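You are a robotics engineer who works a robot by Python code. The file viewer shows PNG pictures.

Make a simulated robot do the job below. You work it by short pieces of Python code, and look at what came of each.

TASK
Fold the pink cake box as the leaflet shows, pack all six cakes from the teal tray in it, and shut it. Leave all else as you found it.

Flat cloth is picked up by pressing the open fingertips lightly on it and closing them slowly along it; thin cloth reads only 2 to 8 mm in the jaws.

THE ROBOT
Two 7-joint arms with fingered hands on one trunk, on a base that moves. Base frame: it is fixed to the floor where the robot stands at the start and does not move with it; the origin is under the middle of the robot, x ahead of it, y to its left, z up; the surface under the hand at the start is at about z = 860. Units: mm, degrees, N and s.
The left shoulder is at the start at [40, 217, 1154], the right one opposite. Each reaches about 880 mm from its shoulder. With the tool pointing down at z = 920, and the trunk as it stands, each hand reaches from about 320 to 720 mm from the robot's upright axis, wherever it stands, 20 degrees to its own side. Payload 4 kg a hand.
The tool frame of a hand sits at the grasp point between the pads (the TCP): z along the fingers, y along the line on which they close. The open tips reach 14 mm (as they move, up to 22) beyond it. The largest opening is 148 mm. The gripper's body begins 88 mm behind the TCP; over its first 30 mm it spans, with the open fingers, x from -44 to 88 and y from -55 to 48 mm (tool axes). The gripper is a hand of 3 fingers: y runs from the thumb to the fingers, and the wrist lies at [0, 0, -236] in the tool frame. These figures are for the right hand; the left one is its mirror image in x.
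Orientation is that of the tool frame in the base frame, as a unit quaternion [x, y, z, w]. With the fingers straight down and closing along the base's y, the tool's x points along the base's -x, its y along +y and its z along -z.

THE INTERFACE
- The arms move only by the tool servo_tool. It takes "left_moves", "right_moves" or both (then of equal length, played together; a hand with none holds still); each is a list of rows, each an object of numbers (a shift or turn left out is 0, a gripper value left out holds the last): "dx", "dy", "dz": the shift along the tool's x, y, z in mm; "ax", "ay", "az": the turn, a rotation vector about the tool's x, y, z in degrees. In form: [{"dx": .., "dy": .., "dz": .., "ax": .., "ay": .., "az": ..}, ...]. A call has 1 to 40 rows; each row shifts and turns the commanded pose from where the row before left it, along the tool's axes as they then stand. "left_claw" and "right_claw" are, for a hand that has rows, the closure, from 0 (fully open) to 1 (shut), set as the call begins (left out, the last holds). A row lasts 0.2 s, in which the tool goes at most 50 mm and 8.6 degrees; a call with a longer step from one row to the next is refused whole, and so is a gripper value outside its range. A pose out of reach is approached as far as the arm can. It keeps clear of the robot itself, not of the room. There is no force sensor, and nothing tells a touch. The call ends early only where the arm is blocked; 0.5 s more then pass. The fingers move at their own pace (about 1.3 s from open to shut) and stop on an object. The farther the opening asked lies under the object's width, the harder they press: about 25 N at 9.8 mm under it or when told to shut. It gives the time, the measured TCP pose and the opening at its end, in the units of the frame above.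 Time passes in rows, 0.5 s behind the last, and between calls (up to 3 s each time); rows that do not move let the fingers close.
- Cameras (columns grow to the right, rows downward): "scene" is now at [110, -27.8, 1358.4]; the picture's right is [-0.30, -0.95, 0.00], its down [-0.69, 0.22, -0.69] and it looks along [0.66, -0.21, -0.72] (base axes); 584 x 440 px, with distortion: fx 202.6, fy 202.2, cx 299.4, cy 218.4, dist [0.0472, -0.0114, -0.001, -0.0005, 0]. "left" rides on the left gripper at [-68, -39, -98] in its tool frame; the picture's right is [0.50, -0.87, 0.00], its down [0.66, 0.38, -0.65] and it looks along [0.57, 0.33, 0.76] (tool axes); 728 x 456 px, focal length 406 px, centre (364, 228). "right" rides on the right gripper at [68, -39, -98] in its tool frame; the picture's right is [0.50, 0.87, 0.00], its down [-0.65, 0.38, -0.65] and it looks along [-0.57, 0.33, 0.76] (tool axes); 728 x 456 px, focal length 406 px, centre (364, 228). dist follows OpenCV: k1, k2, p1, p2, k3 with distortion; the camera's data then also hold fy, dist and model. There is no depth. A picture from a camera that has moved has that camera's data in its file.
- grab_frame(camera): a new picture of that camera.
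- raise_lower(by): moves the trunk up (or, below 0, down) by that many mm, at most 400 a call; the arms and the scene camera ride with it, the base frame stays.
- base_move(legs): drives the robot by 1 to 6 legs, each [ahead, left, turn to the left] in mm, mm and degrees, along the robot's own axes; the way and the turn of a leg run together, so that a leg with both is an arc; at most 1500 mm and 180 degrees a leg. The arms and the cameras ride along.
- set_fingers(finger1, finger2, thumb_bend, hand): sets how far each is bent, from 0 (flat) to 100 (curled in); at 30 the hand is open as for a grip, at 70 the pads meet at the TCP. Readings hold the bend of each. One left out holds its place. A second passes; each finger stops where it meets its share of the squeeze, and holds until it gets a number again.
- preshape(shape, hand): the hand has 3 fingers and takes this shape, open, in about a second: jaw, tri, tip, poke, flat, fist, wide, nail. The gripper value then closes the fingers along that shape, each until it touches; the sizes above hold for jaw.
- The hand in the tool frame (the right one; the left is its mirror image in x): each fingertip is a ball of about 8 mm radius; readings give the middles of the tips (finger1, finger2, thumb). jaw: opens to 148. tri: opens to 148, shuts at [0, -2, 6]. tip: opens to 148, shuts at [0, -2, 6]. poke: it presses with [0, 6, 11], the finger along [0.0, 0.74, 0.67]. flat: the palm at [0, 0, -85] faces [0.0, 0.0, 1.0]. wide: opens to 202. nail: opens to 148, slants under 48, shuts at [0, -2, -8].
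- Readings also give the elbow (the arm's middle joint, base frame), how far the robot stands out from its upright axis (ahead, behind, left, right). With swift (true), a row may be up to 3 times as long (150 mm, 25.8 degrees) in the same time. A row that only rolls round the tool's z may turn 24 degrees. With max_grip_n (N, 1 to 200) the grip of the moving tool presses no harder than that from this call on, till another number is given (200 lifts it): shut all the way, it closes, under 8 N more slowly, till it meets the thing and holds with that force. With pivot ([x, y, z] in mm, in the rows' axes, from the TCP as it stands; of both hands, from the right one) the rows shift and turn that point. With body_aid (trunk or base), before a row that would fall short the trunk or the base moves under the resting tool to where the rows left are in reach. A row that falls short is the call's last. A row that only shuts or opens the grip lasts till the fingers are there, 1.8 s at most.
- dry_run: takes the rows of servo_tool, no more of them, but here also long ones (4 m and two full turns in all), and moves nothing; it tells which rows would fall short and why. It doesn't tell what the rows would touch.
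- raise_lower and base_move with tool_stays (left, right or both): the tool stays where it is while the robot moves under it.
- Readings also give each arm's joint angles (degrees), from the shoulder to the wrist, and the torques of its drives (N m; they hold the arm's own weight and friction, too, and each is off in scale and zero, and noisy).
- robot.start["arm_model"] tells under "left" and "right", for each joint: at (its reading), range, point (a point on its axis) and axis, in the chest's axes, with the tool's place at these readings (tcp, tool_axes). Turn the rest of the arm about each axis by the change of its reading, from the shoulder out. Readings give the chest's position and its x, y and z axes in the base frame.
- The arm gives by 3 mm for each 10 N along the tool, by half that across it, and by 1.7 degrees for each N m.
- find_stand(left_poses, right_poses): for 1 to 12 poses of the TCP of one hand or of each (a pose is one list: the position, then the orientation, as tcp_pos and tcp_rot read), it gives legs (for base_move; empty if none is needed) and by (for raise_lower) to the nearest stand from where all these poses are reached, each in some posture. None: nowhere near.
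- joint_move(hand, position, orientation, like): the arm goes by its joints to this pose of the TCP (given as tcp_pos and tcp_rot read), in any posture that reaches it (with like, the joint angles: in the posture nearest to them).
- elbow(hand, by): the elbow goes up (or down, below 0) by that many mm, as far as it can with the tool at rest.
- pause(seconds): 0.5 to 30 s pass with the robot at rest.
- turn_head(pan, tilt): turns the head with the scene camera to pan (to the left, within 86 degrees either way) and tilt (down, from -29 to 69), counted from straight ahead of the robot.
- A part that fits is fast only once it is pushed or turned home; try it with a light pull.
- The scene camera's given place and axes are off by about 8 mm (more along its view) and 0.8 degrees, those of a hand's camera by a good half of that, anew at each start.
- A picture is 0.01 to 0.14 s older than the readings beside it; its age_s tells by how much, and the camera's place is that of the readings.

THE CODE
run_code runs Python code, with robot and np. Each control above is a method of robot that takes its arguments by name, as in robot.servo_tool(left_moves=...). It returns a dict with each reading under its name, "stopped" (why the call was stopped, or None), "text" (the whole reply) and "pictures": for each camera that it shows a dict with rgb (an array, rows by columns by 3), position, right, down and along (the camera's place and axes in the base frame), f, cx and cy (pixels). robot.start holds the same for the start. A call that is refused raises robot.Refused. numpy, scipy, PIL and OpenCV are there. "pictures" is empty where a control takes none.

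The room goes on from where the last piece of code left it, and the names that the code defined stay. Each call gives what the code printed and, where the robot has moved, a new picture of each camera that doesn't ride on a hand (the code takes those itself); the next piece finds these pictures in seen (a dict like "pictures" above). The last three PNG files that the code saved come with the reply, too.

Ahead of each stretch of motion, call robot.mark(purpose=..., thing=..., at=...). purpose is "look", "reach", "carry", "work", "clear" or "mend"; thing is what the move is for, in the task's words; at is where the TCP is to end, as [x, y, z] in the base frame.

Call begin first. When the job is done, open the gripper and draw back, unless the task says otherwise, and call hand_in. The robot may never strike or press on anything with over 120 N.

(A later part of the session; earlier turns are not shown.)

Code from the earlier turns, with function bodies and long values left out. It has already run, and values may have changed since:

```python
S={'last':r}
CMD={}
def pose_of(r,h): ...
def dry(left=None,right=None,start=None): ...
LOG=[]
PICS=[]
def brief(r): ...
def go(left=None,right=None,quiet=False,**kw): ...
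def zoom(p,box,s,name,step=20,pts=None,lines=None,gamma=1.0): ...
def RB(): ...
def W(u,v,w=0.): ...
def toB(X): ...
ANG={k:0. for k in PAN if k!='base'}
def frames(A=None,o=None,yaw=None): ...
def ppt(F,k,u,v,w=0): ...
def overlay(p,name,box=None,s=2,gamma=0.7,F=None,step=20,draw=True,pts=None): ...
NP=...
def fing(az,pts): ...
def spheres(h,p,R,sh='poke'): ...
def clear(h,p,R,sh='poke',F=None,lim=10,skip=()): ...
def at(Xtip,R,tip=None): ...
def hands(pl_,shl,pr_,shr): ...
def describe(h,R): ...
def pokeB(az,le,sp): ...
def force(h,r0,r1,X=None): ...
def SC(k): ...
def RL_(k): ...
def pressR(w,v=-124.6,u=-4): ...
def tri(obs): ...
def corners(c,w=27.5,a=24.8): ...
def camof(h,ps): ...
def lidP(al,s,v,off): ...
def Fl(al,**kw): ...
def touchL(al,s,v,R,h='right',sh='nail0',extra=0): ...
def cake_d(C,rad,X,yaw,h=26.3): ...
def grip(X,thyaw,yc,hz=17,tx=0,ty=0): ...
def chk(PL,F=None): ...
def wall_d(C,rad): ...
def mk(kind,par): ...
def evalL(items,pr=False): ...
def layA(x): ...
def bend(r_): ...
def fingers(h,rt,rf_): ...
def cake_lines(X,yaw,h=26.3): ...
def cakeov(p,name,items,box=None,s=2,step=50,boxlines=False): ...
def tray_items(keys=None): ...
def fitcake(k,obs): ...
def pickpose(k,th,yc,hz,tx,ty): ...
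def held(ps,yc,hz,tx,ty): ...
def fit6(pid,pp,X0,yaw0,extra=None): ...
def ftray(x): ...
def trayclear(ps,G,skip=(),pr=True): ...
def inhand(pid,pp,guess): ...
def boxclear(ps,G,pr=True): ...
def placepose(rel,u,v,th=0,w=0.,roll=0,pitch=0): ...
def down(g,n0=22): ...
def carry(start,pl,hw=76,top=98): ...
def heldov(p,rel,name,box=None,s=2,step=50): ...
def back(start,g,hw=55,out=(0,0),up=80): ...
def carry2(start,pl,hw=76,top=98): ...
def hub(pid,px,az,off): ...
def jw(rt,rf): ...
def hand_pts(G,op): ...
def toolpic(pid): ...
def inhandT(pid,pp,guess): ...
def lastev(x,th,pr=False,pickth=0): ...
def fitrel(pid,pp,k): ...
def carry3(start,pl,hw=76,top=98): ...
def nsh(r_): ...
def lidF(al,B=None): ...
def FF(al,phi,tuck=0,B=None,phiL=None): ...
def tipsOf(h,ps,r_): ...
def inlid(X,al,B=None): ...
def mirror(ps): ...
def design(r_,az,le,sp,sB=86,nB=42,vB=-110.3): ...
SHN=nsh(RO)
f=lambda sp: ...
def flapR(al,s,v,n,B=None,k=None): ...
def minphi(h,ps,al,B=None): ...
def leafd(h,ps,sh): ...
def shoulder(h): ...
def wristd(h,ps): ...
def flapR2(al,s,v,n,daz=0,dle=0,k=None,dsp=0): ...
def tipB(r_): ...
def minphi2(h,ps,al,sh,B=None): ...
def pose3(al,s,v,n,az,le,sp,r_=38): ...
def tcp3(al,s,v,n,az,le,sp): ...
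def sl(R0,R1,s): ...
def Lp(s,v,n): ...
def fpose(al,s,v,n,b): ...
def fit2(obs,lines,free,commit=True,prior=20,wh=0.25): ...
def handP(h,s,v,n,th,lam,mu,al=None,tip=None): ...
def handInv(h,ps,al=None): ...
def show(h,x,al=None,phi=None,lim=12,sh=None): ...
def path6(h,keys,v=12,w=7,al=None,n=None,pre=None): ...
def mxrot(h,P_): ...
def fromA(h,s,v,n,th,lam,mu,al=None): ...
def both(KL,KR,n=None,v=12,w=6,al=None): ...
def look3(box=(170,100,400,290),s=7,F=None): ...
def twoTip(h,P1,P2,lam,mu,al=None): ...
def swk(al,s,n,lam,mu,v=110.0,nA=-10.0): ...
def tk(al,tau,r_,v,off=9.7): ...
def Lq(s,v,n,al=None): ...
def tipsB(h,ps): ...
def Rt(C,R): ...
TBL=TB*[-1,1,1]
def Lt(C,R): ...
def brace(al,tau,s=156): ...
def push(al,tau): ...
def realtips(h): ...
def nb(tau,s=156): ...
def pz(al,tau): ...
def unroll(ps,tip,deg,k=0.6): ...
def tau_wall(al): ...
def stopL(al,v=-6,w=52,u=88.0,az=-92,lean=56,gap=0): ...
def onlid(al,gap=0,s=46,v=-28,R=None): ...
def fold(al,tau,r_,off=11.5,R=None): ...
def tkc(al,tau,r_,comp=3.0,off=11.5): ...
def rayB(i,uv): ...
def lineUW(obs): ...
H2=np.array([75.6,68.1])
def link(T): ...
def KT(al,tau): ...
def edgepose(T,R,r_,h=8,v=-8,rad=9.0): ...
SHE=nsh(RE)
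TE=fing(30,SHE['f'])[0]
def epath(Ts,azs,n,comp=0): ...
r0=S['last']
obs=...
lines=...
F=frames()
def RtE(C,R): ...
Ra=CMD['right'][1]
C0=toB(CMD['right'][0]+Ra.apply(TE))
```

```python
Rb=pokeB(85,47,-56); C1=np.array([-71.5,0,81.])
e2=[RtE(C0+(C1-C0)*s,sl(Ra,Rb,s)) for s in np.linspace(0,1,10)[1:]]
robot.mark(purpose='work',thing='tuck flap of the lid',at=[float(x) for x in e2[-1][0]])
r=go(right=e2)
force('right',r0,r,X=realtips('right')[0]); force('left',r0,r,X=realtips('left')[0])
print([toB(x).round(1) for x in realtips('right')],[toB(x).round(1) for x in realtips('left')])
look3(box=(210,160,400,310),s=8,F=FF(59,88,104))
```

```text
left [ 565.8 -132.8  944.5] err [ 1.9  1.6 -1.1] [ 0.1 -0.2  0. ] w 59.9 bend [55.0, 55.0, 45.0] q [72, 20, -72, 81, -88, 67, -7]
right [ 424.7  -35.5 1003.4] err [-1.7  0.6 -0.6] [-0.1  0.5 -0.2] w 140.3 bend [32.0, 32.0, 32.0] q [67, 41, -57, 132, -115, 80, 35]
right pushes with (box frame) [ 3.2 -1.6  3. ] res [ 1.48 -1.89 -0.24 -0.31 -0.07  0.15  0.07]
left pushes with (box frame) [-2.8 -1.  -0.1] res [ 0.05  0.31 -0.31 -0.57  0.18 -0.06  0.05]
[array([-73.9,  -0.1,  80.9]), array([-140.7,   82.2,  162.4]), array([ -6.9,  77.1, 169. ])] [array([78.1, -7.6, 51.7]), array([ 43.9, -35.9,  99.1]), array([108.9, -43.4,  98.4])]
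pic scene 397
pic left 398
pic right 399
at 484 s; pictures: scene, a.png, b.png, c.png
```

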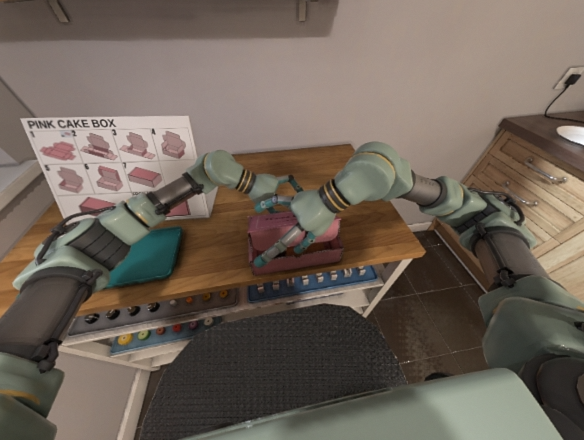

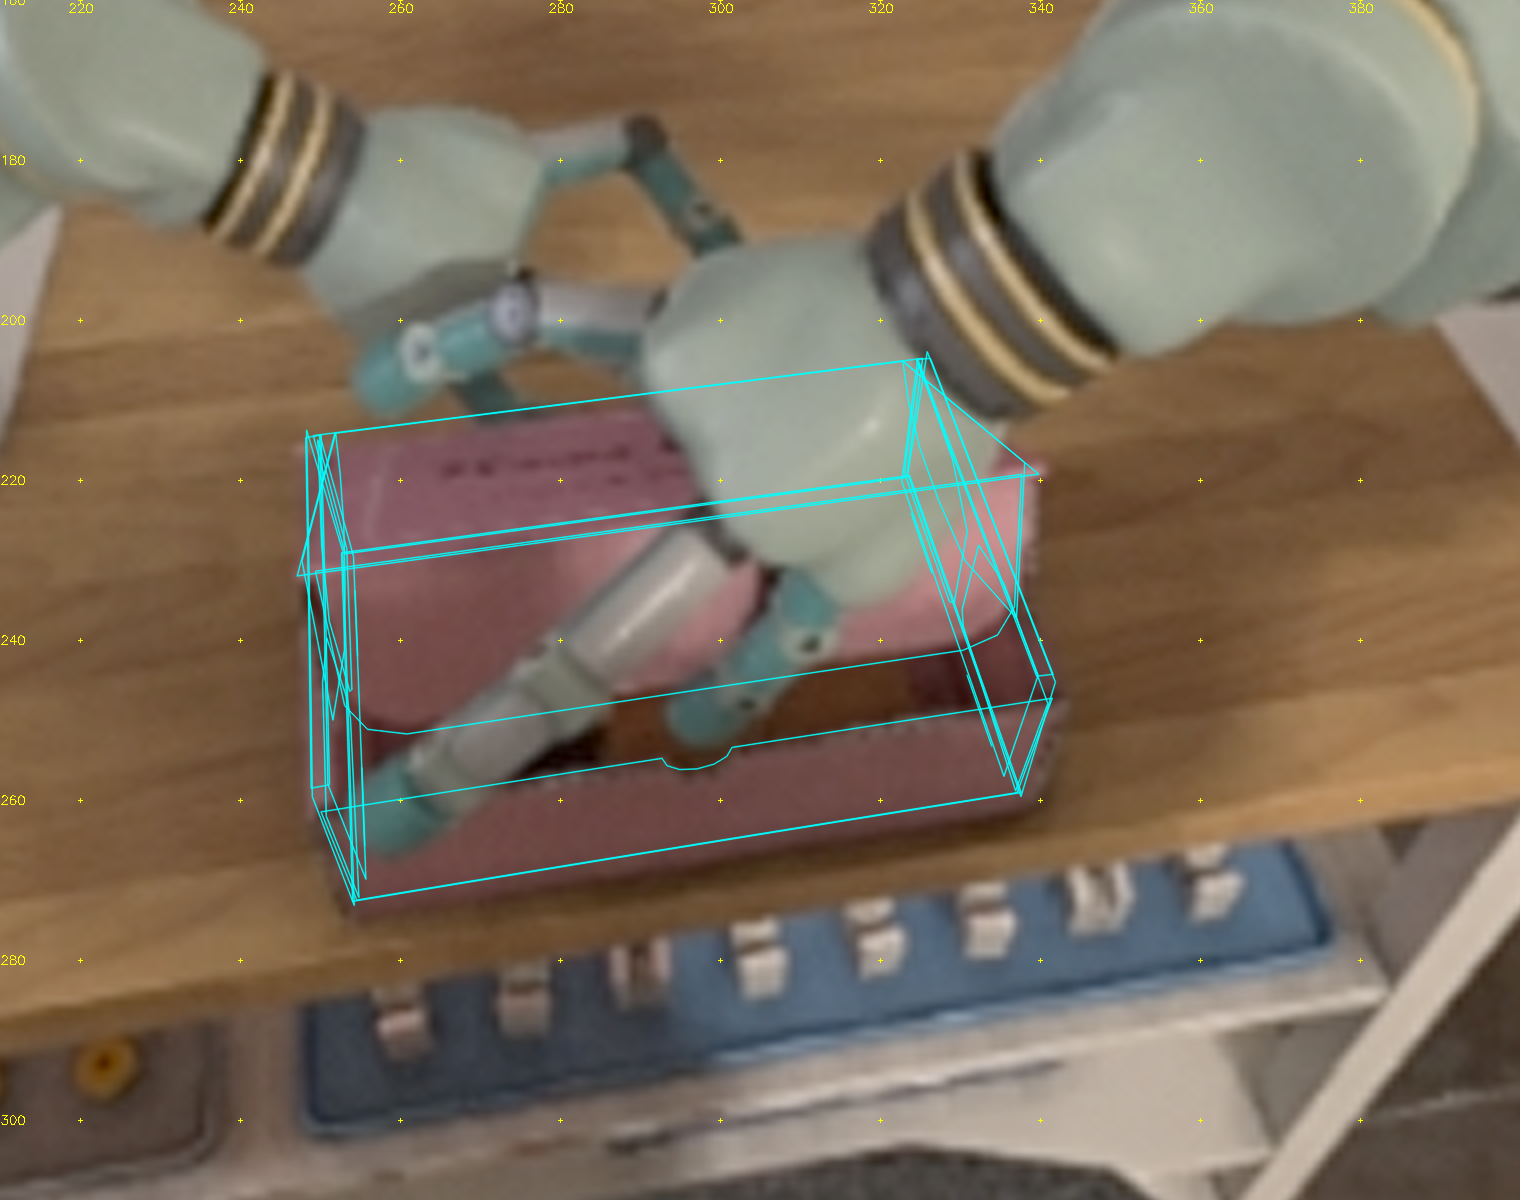

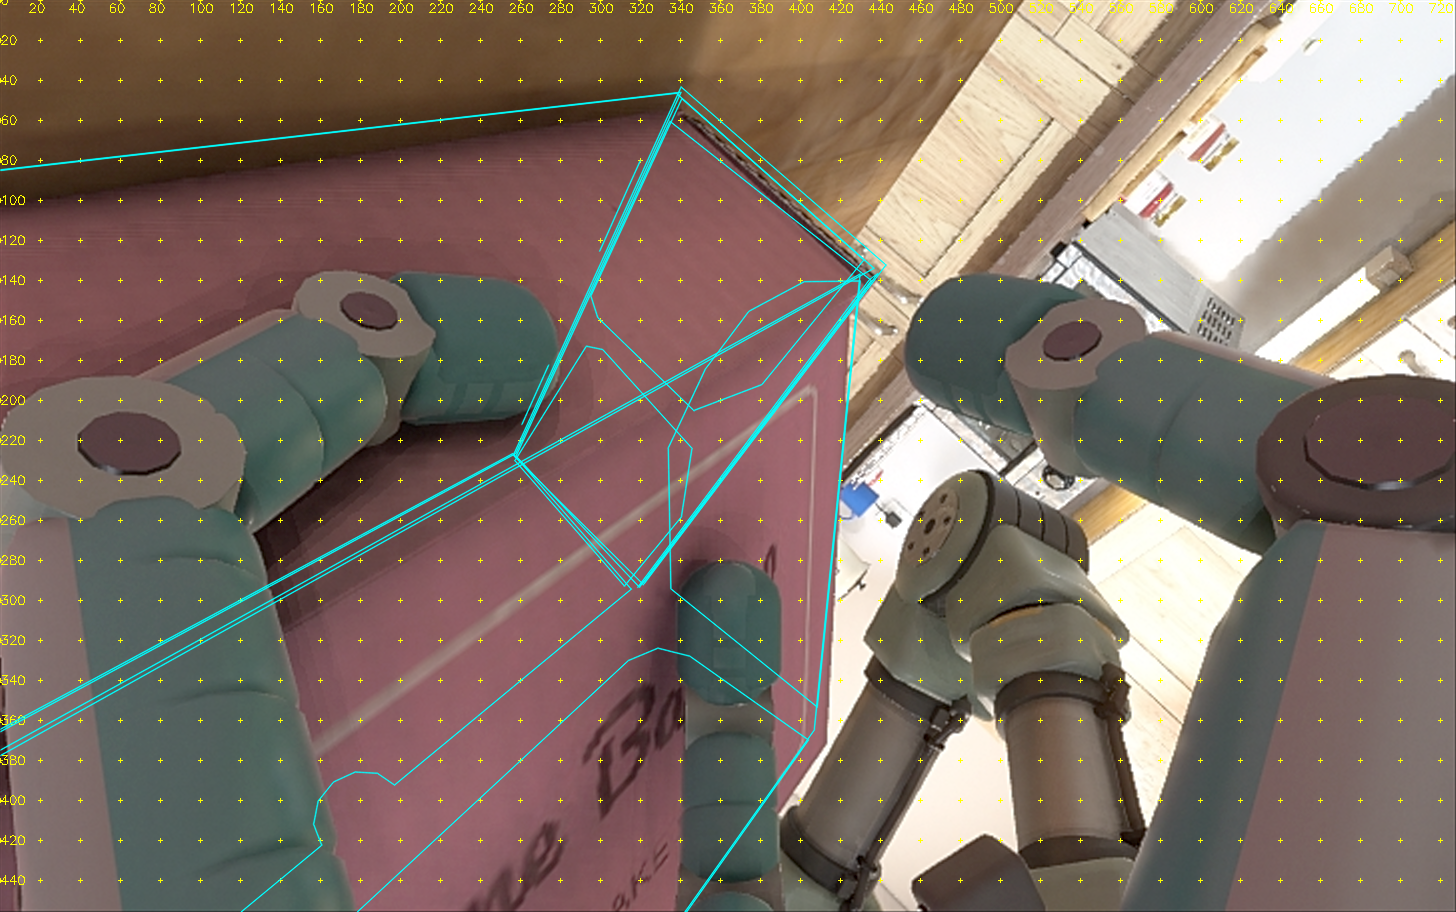

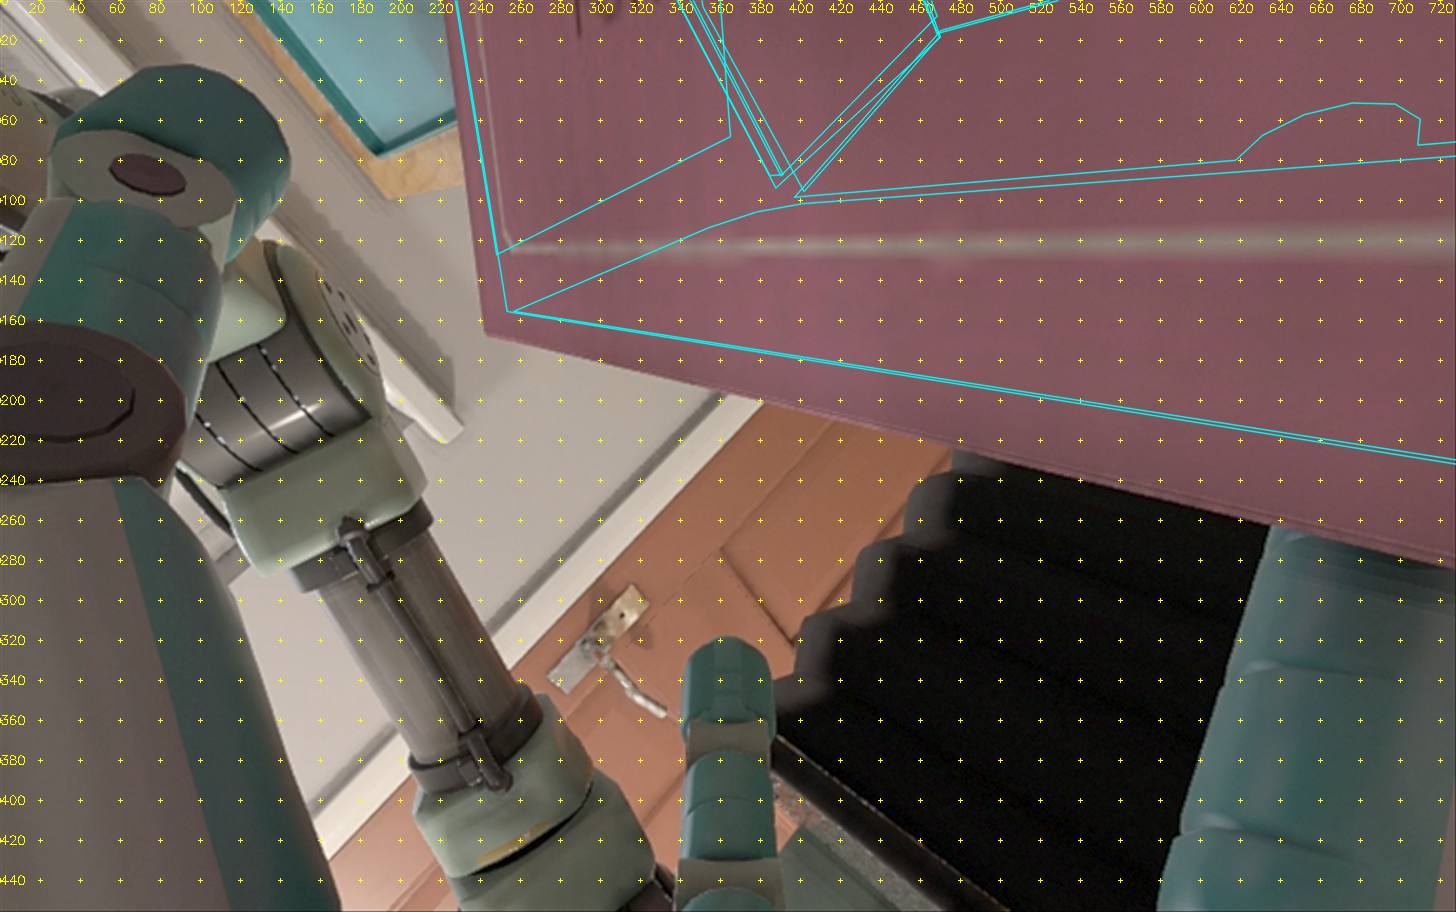

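```python
zoom(PICS[397],(235,200,355,285),13,'a.png',step=10,gamma=0.6)
zoom(PICS[398],(0,30,480,456),3,'b.png',step=20,gamma=0.7)
```

```text
at 484 s; pictures: a.png, b.png
```

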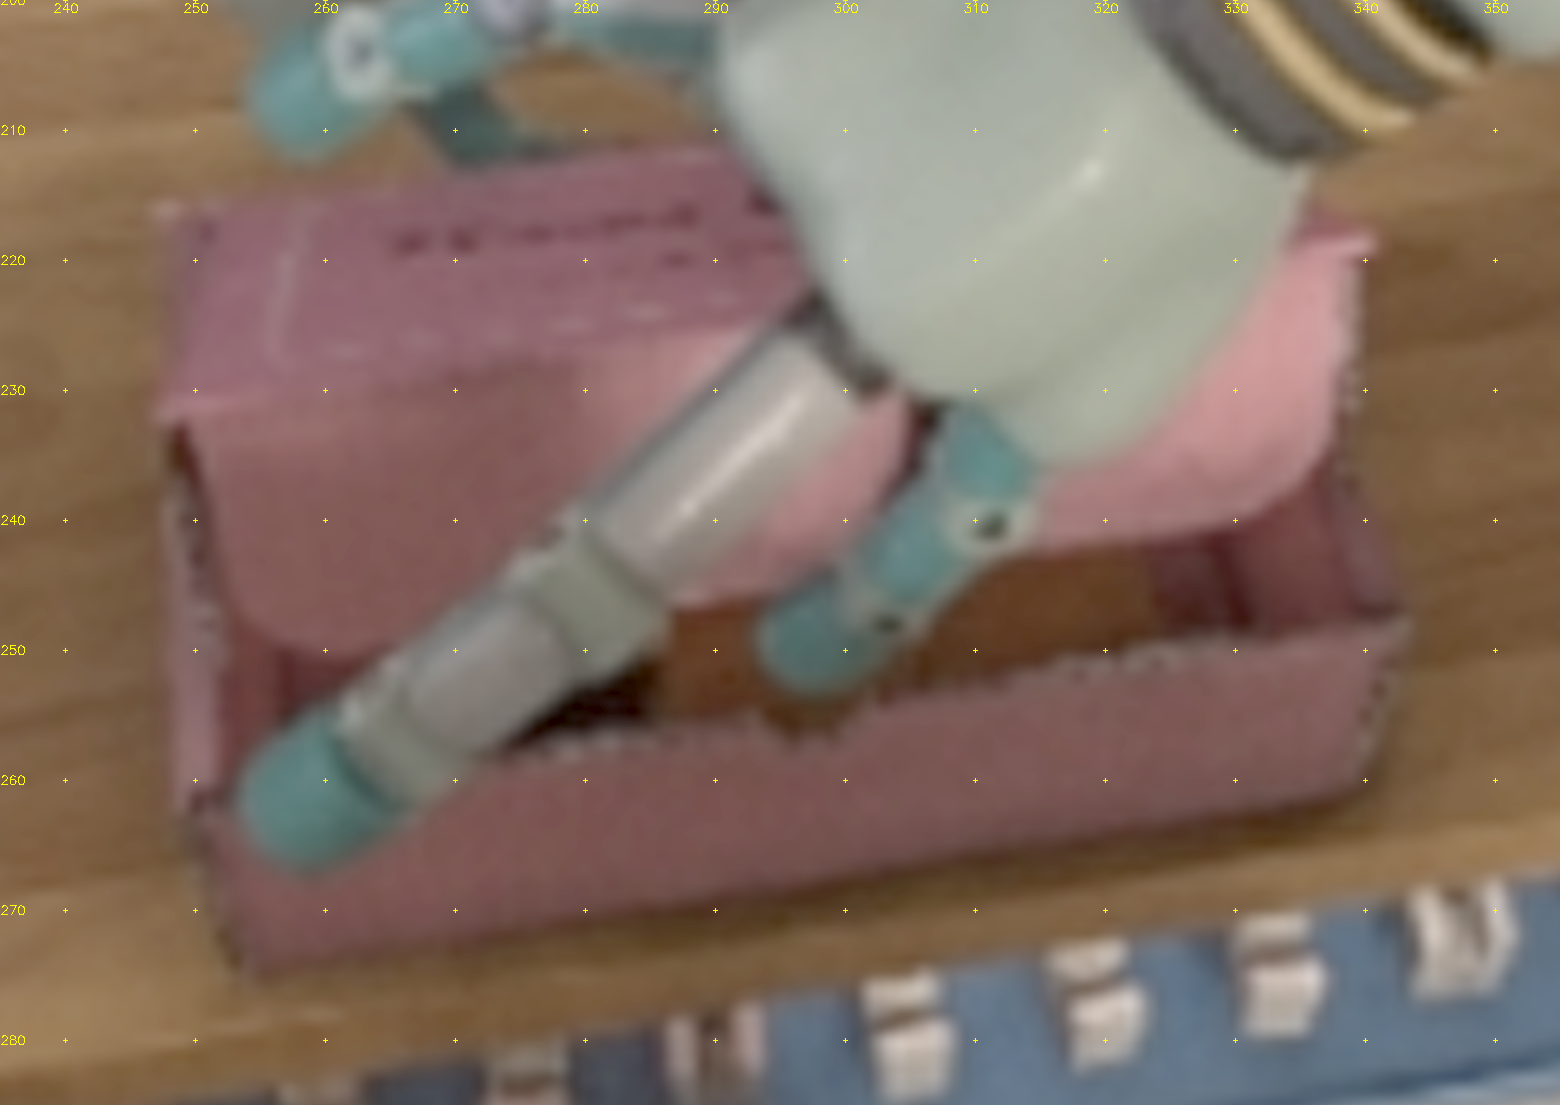

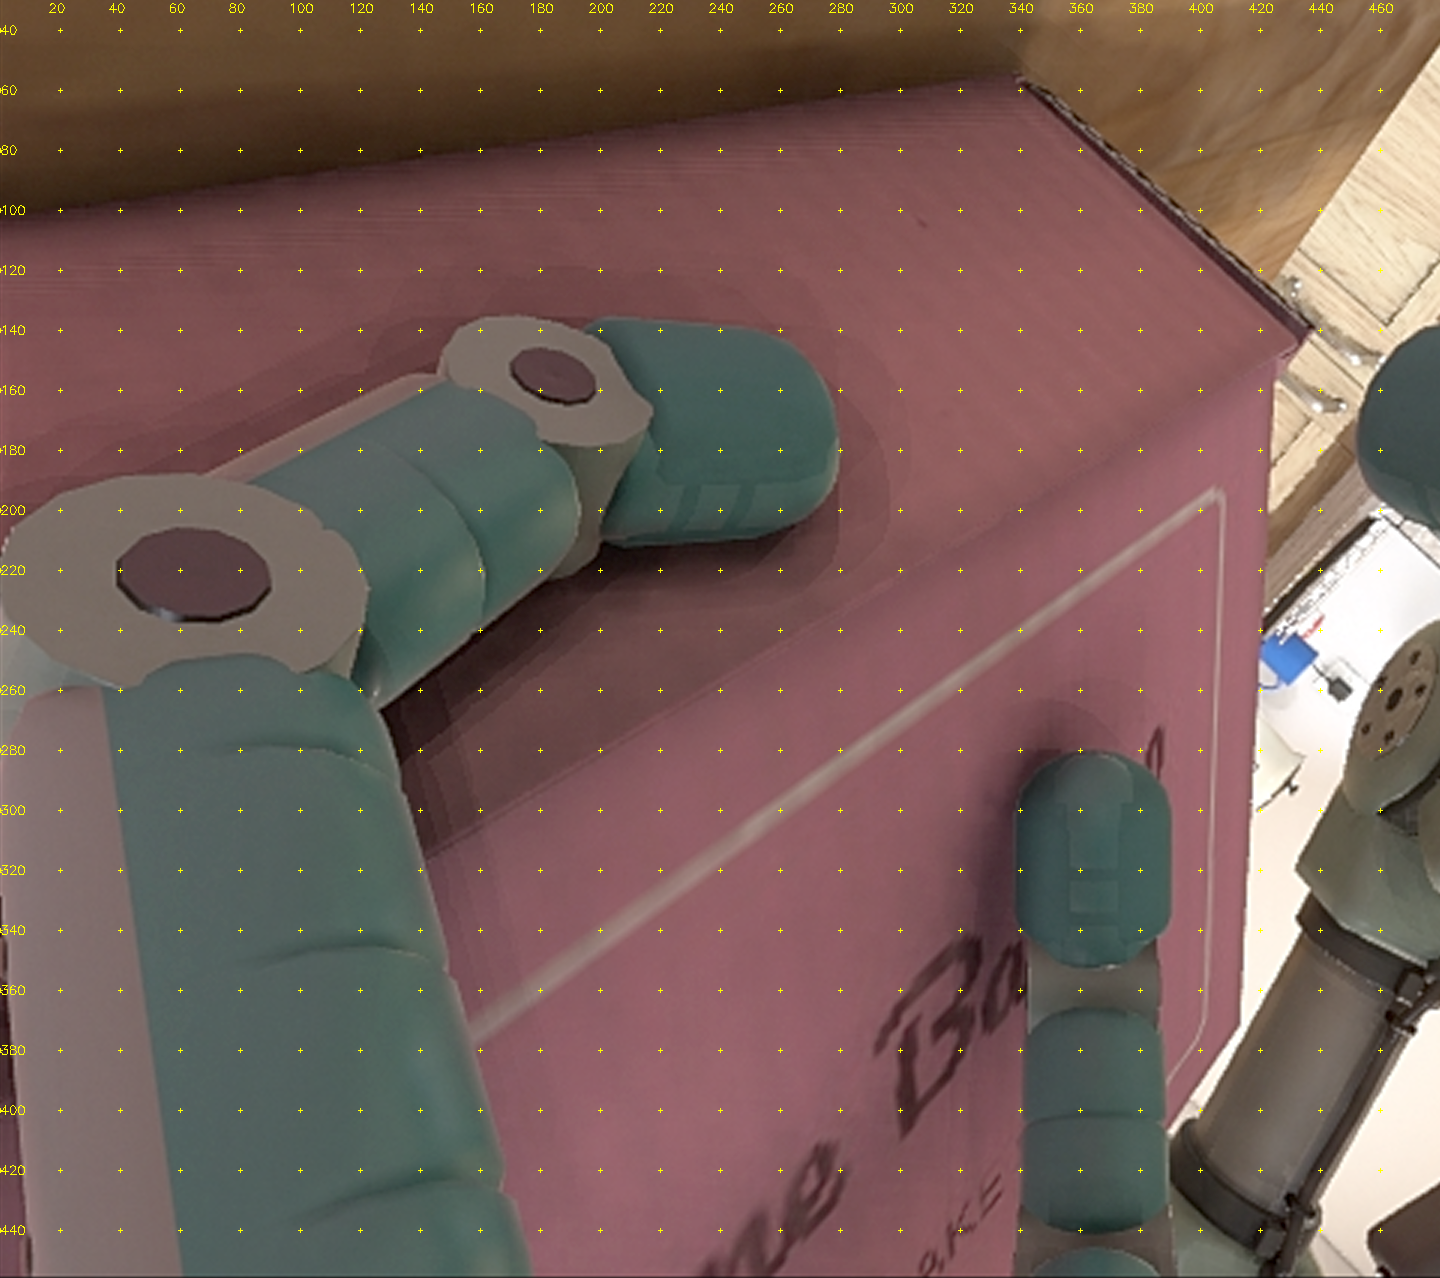

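```python
obs={397:{('lid',296,107):(247,232),('lid',296,-107):(340.7,218.7),('B',144.5,115):(247.3,216),('base',-77,115):(253.6,274.8),('base',-77,-115):(339,261),('F',-144,-114.7):(343,248.3),('F',-144,114.7):(250.3,263.3)},
     398:{('base',77,-115):(339,55.5),('B',144.5,-115):(437,139),('lid',296,-107):(413,371)},
     399:{('lid',296,107):(242,167)}}
lines=[(397,'tuck',(358,80),(358,-80),[(262,250.3),(289,246.5),(318,242.2),(328,240.6)]),
       (399,'lid',(296,100),(296,-100),[(400,205),(560,244),(720,283)]),
       (397,'F',(-144,100),(-144,-100),[(278,257.8),(310,252.8),(330,249.8)]),
       (398,'lid',(150,-107),(296,-107),[(424,168),(418,270)]),
       (398,'base',(77,100),(77,-100),[(20,100),(200,73)])]
ANG['lid']=58; ANG['tuck']=104
_=fit2(obs,lines,['x','y','yaw','lid','tuck','pitch','B','F'],commit=False)
_=fit2(obs,lines,['x','y','yaw','lid','tuck','F'],commit=True)
F=frames()
print('K',toB(ppt(F,'lid',296,0)).round(1),'T',toB(ppt(F,'tuck',358,0)).round(1),'rim',toB(ppt(F,'F',-144,30)).round(1))
print([toB(x).round(1) for x in realtips('right')],[toB(x).round(1) for x in realtips('left')], toB(CMD['right'][0]+CMD['right'][1].apply(TE)).round(1))
print(S['last']['left_fingertips'],S['last']['right_fingertips'])
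overlay(PICS[397],'a.png',(235,200,355,285),13,step=10); overlay(PICS[398],'b.png',None,2); overlay(PICS[399],'c.png',None,2)
```

```text
res [-0.2, -1.1, -0.1, -0.7, 1.8, -0.6, 1.1, 0.1, -0.9, 0.1, -1.1, -0.1, 0.1, -0.7, -0.4, -0.3, -0.9, 0.7, -0.1, 0.2, 1.0, 0.5, -0.2, 0.0, 0.1, 0.1, 0.1, -0.1, -0.2, -0.4, -0.4, -0.2, 0.2, 0.2, 0.1, -0.2]
[487.3 -93.1 861.8] -6.89 {'F': 87.9, 'B': 88.8, 'lid': 57.4, 'tuck': 107.0, 'pitch': 0.7} alpha 56.2 T [-130.6    8.1    0. ]
res [-0.0, -1.0, -0.0, -0.6, 1.9, -0.2, 1.2, -0.0, -0.8, -0.0, -0.8, -0.2, 0.1, -0.7, -0.7, -0.5, -1.4, 0.7, -0.2, 0.1, 1.2, 0.5, -0.2, 0.1, 0.1, 0.0, 0.2, 0.0, -0.1, -0.4, -0.4, -0.2, -0.3, -0.1, 0.7, 0.2]
[487.1 -93.4 861.8] -6.93 {'F': 86.8, 'lid': 56.5, 'tuck': 107.7} alpha 56.5 T [-130.7    7.8    0. ]
K [-50.6  -0.  151.4] T [-66.8   0.   92. ] rim [-79.4  30.   67.5]
[array([-68.4,   0.7,  80.9]), array([-135.1,   83.1,  162.4]), array([ -1.3,  77.8, 169. ])] [array([83.6, -7. , 51.7]), array([ 49.3, -35.2,  99.1]), array([114.4, -42.9,  98.4])] [-66.    0.8  81. ]
[[-32.4, 20.5, -1.3], [32.5, 19.1, -1.1], [-0.2, -37.6, -1.2]] [[67.6, 38.8, 5.8], [-66.1, 38.8, 5.8], [-0.1, -77.9, 5.6]]
at 484 s; pictures: a.png, b.png, c.png
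```

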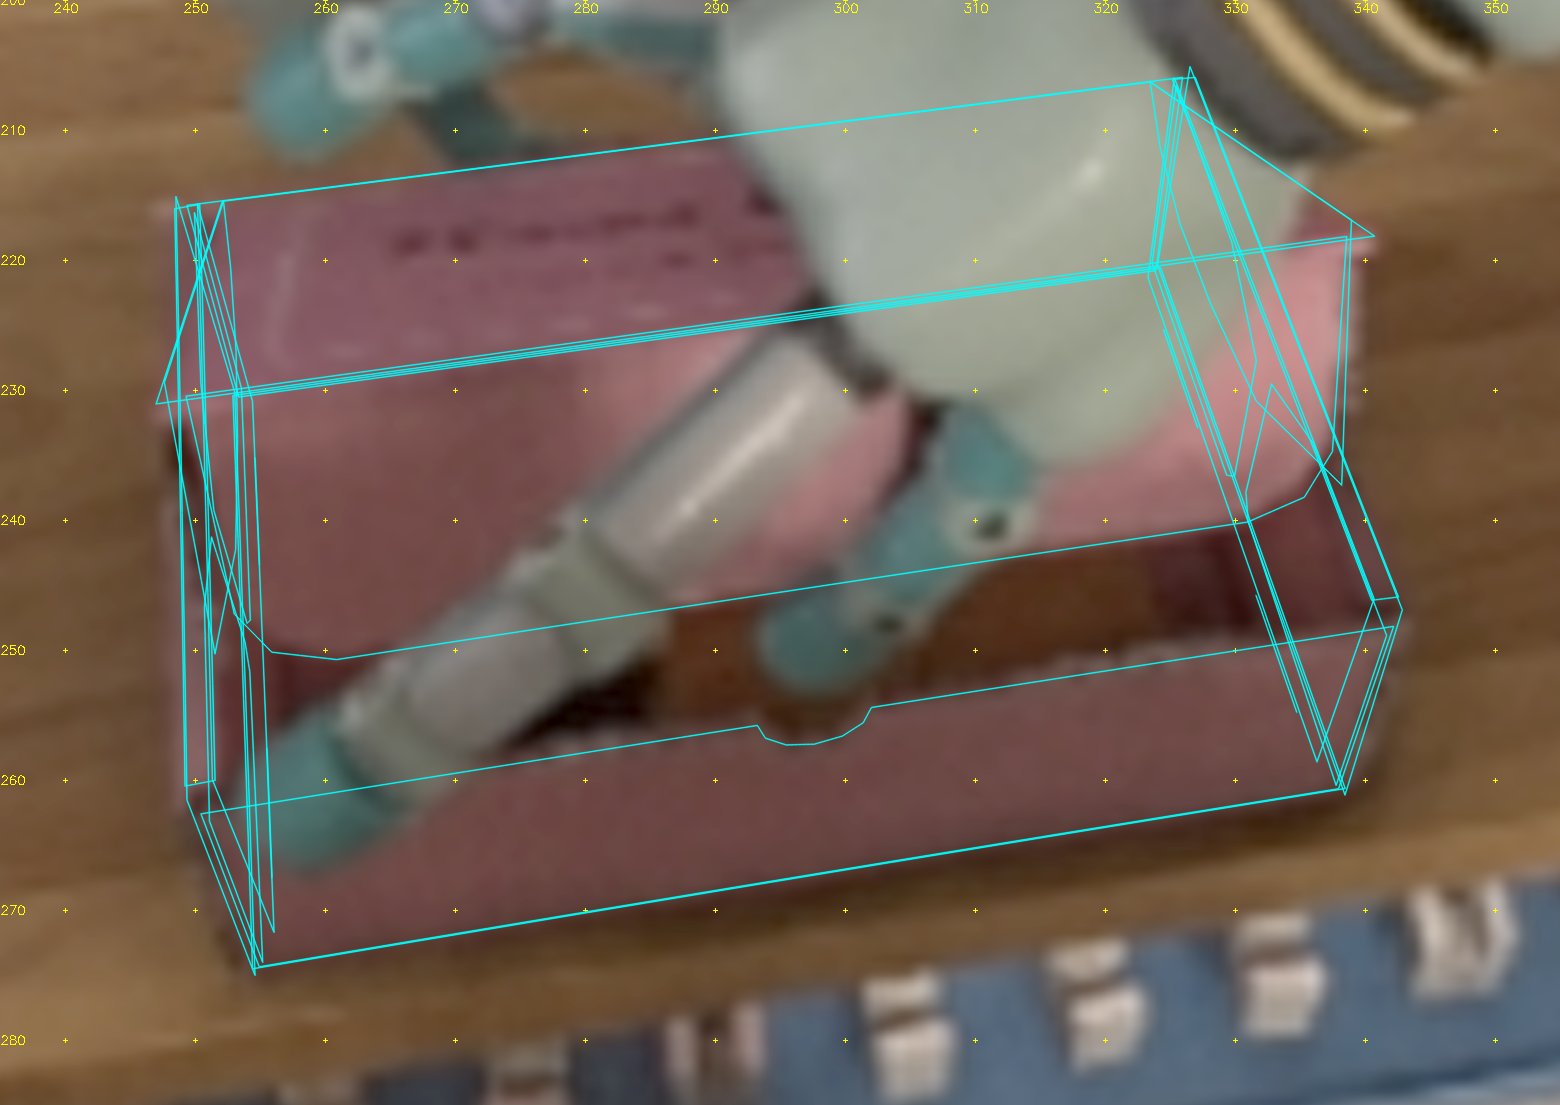

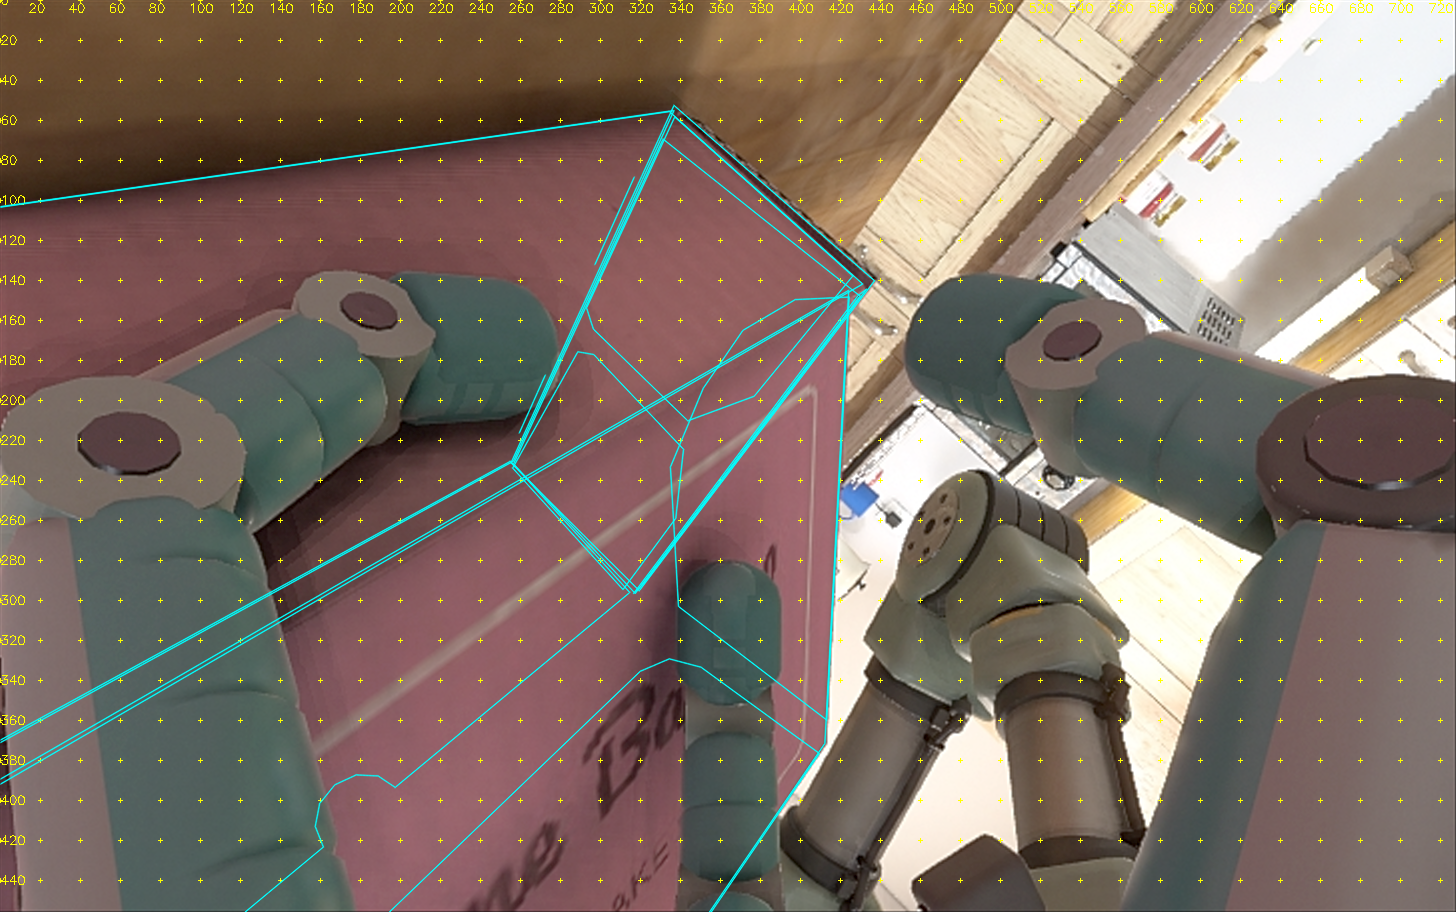

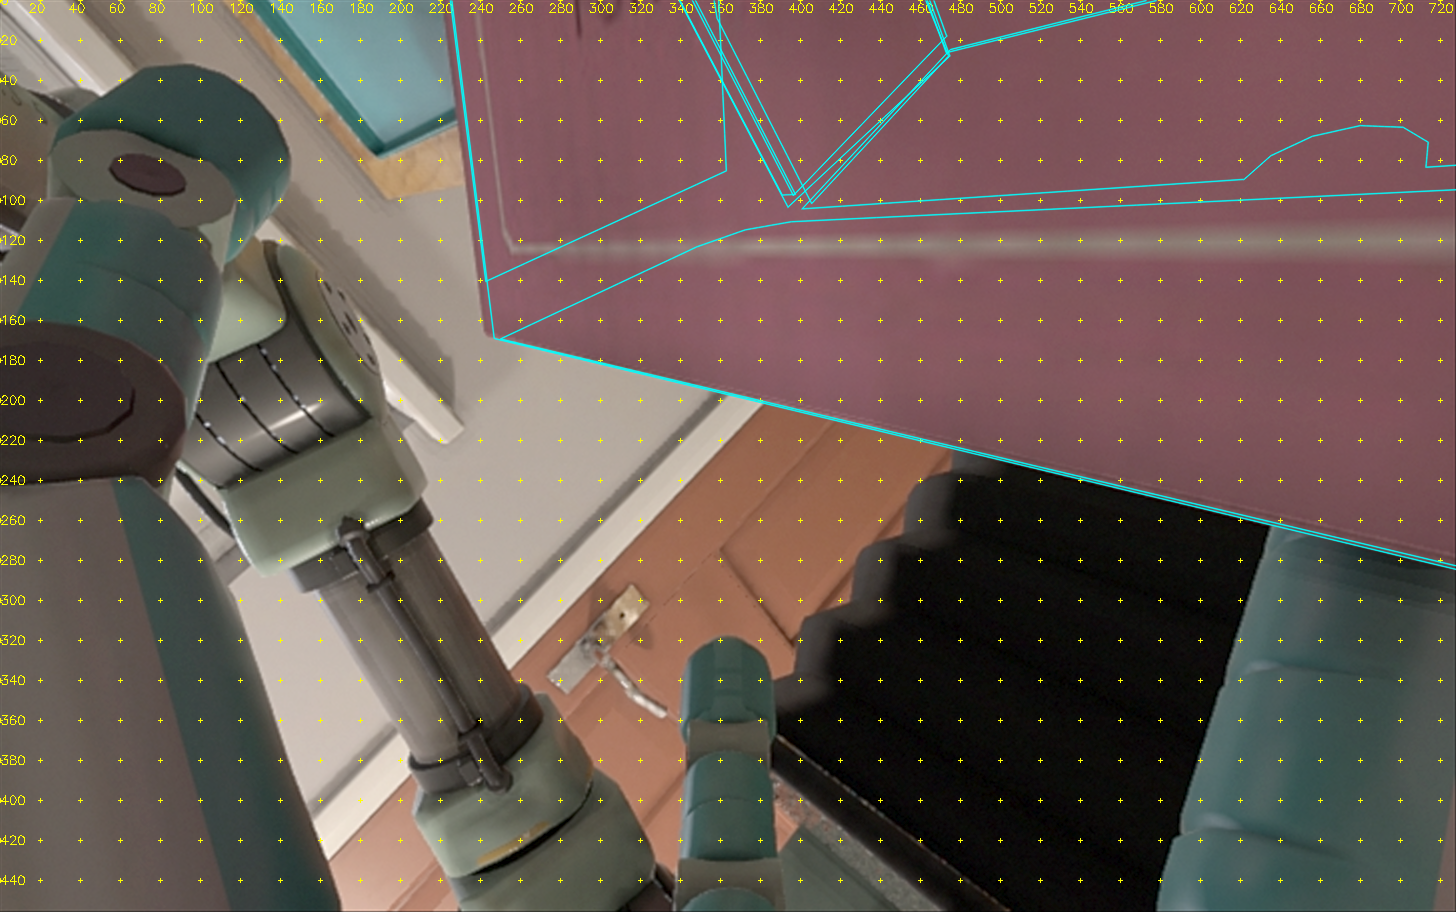

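```python
pL,RL=CMD['left']
def lidc(X,al):
    H,E=lidF(al); return (E.T@(toB(X)-H)).round(1)
def f2tip(r_,z): return fing(150,[(r_,z)])[0]*[-1,1,1]
for r_,z in ((38,-1),(60,6),(82,6),(96,0),(109,-12)):
    X=pL+RL.apply(f2tip(r_,z)); print(r_,toB(X).round(1),lidc(X,56.5))
X1=pL+RL.apply(TBL); print('f1',toB(X1).round(1),describe('left',RL))
def spheres2(h,p,R,shs):
    out=[];m=1 if h=='right' else -1
    for az,nm in [(-90,'th'),(30,'f1'),(150,'f2')]:
        P_=fing(az,shs[nm])
        for j,(a_,b_,ra,rb) in enumerate(zip(P_[:-1],P_[1:],(8.5,8.5,9.5),(8.5,9.5,11))):
            for s in np.linspace(0,1,5 if j<2 else 7): out.append((nm+str(j),(a_+(b_-a_)*s)*[m,1,1],ra+(rb-ra)*s))
    return out
_sph=spheres
def spheres(h,p,R,sh='poke'):
    if isinstance(sh,dict) and 'f2' in sh:
        n,C,r_=_sph(h,p,R,dict(th=sh['th'],f=sh['f1'])); n2,C2,r2=_sph(h,p,R,dict(th=sh['th'],f=sh['f2']))
        for i,x in enumerate(n):
            if x.startswith('f2'): C[i]=C2[i]
        return n,C,r_
    return _sph(h,p,R,sh)
SHL=dict(th=SHN['th'],f1=SHN['f'],f2=nsh(82)['f']); T2=f2tip(82,6)
for az,le,sp in ((-97,56,61),(-97,56,50),(-96,56,40),(-95,56,30),(-94,56,22),(-93,56,15)):
    R=pokeB(az,le,sp); ps=at(X1,R,TBL); X=ps[0]+R.apply(T2); c=toB(X); d=c[[0,2]]-H2
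    al=np.degrees(np.arctan2(-d[0],d[1])+np.arcsin(9.5/np.linalg.norm(d)))
    print(sp,c.round(1),'alpha',round(al,1),'s',round(np.linalg.norm(d)),clear('left',*ps,SHL,F=FF(al,88,100),lim=8),hands(ps,SHL,CMD['right'],SHE),leafd('left',ps,SHL))
```

```text
38 [ 47.6 -37.4 100.6] [ 41.3 -37.4 -11.6]
60 [ 27.3 -47.  106. ] [ 61.2 -47.   -5. ]
82 [  7.8 -50.9 115.4] [ 82.7 -50.9  -2.1]
96 [ -4.  -48.4 124.8] [ 97.6 -48.4  -3.3]
109 [-14.3 -40.9 137. ] [113.  -40.9  -7.9]
f1 [83.2 -9.9 52.5] (-97, 56, 61)
61 [  8.  -51.3 115.4] alpha 61.6 s 83 {'B:f10': -2.6, 'B:f11': -0.2, 'B:f12': 2.4, 'lid:f11': 6.1, 'lid:f12': 3.3, 'lid:f20': -0.6} (42.9, 'palm', 'th0') (121.3, 'wrist')
50 [ -4.9 -41.4 103.2] alpha 72.7 s 88 {'B:f10': -2.6, 'B:f11': 3.0, 'B:f12': 6.7, 'lid:f12': 7.2, 'lid:f20': -0.6} (33.8, 'palm', 'th0') (126.1, 'wrist')
40 [-13.5 -33.2  90.3] alpha 81.9 s 92 {'B:f10': -2.6, 'B:f11': 5.5, 'lid:f20': -0.5} (26.9, 'palm', 'th0') (131.9, 'wrist')
30 [-19.4 -24.8  76.2] alpha 90.8 s 95 {'B:f10': -2.6, 'B:f11': 7.7, 'lid:f20': -0.5} (21.9, 'palm', 'th0') (137.0, 'wrist')
22 [-22.2 -18.3  64.3] alpha 97.8 s 98 {'B:f10': -2.6, 'lid:f20': -0.4} (20.0, 'palm', 'th0') (141.1, 'wrist')
15 [-23.1 -12.9  53.6] alpha 103.8 s 100 {'B:f10': -2.6, 'lid:f20': -0.4} (20.0, 'palm', 'th0') (144.5, 'wrist')
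at 484 s; pictures: none, as the robot has not moved
```

```python
SH96=dict(th=SHN['th'],f1=SHN['f'],f2=[(96,0),(83,-20),(66,-52),(42,-92)])
for sp in (67,69):
    R=pokeB(-97,56,sp); ps=at(X1,R,TBL)
    print(sp,[lidc(ps[0]+R.apply(f2tip(r_,z)),56.5).tolist() for r_,z in ((38,-1),(60,6),(82,6),(96,0))])
    print(clear('left',*ps,SH96,F=FF(56.5,88,107),lim=8),hands(ps,SH96,pose_of(S['last'],'right'),SHE),leafd('left',ps,SH96))
X1b=W(84.5,-9.9,52.5)
l1=[at(X1+(X1b-X1)*s,sl(RL,pokeB(-97,56,69),s),TBL) for s in (0.5,1)]
dry(left=l1)
```

```text
67 [[37.6, -40.0, -17.0], [57.4, -51.0, -12.4], [78.7, -56.2, -11.4], [93.7, -54.5, -14.0]]
{'B:f10': -2.6, 'B:f11': -1.9, 'B:f12': -0.1, 'lid:f11': 4.1, 'lid:f12': 1.1, 'lid:f20': 3.9} (29.3, 'f20', 'cam') (118.3, 'wrist')
69 [[36.3, -40.7, -18.8], [56.0, -52.1, -14.8], [77.3, -57.7, -14.5], [92.1, -56.3, -17.4]]
{'B:f10': -2.6, 'B:f11': -2.5, 'B:f12': -1.0, 'lid:f11': 3.4, 'lid:f12': 0.4, 'lid:f20': 7.4} (27.3, 'f20', 'cam') (117.3, 'wrist')
every row is in reach
left fingertips at the last pose, as now bent (base frame): [[569.0, -112.0, 914.0], [539.0, -139.0, 965.0], [604.0, -150.0, 956.0]]
at 484 s; pictures: scene
```

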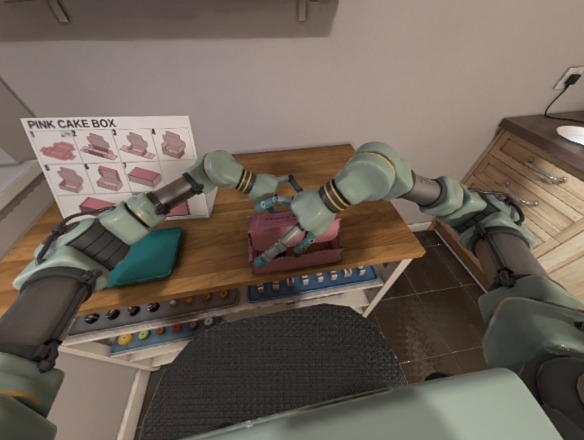

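```python
Rs=pokeB(-97.5,56,67.5); X1b=W(84,-9.9,52.5)
l1=[at(X1+(X1b-X1)*s,sl(RL,Rs,s),TBL) for s in (0.5,1)]
robot.mark(purpose='reach',thing='lid of the pink cake box',at=[float(x) for x in l1[-1][0]])
r=go(left=l1,quiet=True)
r=robot.set_fingers(finger2=23,hand='left'); S['last']=r; LOG.append(r); brief(r)
print(r['left_fingertips'])
print([toB(x).round(1) for x in realtips('right')],[toB(x).round(1) for x in realtips('left')],lidc(realtips('left')[1],56.5))
look3(box=(210,160,400,310),s=8,F=frames())
```

```text
left [ 570.1 -133.3  944.3] err [ 1.3  2.1 -1. ] [ 0.1 -0.2 -0.3] w 51.5 bend [55.0, 36.0, 45.0] q [72, 20, -72, 79, -87, 68, -3]
right [ 425.1  -35.5 1003.5] err [-1.3  0.6 -0.5] [ 0.   0.5 -0.3] w 140.5 bend [32.0, 32.0, 32.0] q [67, 41, -57, 132, -115, 80, 35]
[[-32.8, 18.6, -0.5], [61.3, 35.1, 4.9], [-0.2, -37.6, -1.2]]
[array([-67.2,   0.5,  81. ]), array([-134.7,   83.2,  162.5]), array([ -0.9,  77.7, 169.2])] [array([85.6, -7.8, 51.8]), array([ 27.8, -50. , 115.3]), array([120.7, -41.2,  95. ])] [ 65.9 -50.  -13. ]
pic scene 400
pic left 401
pic right 402
at 487 s; pictures: scene, a.png, b.png, c.png
```

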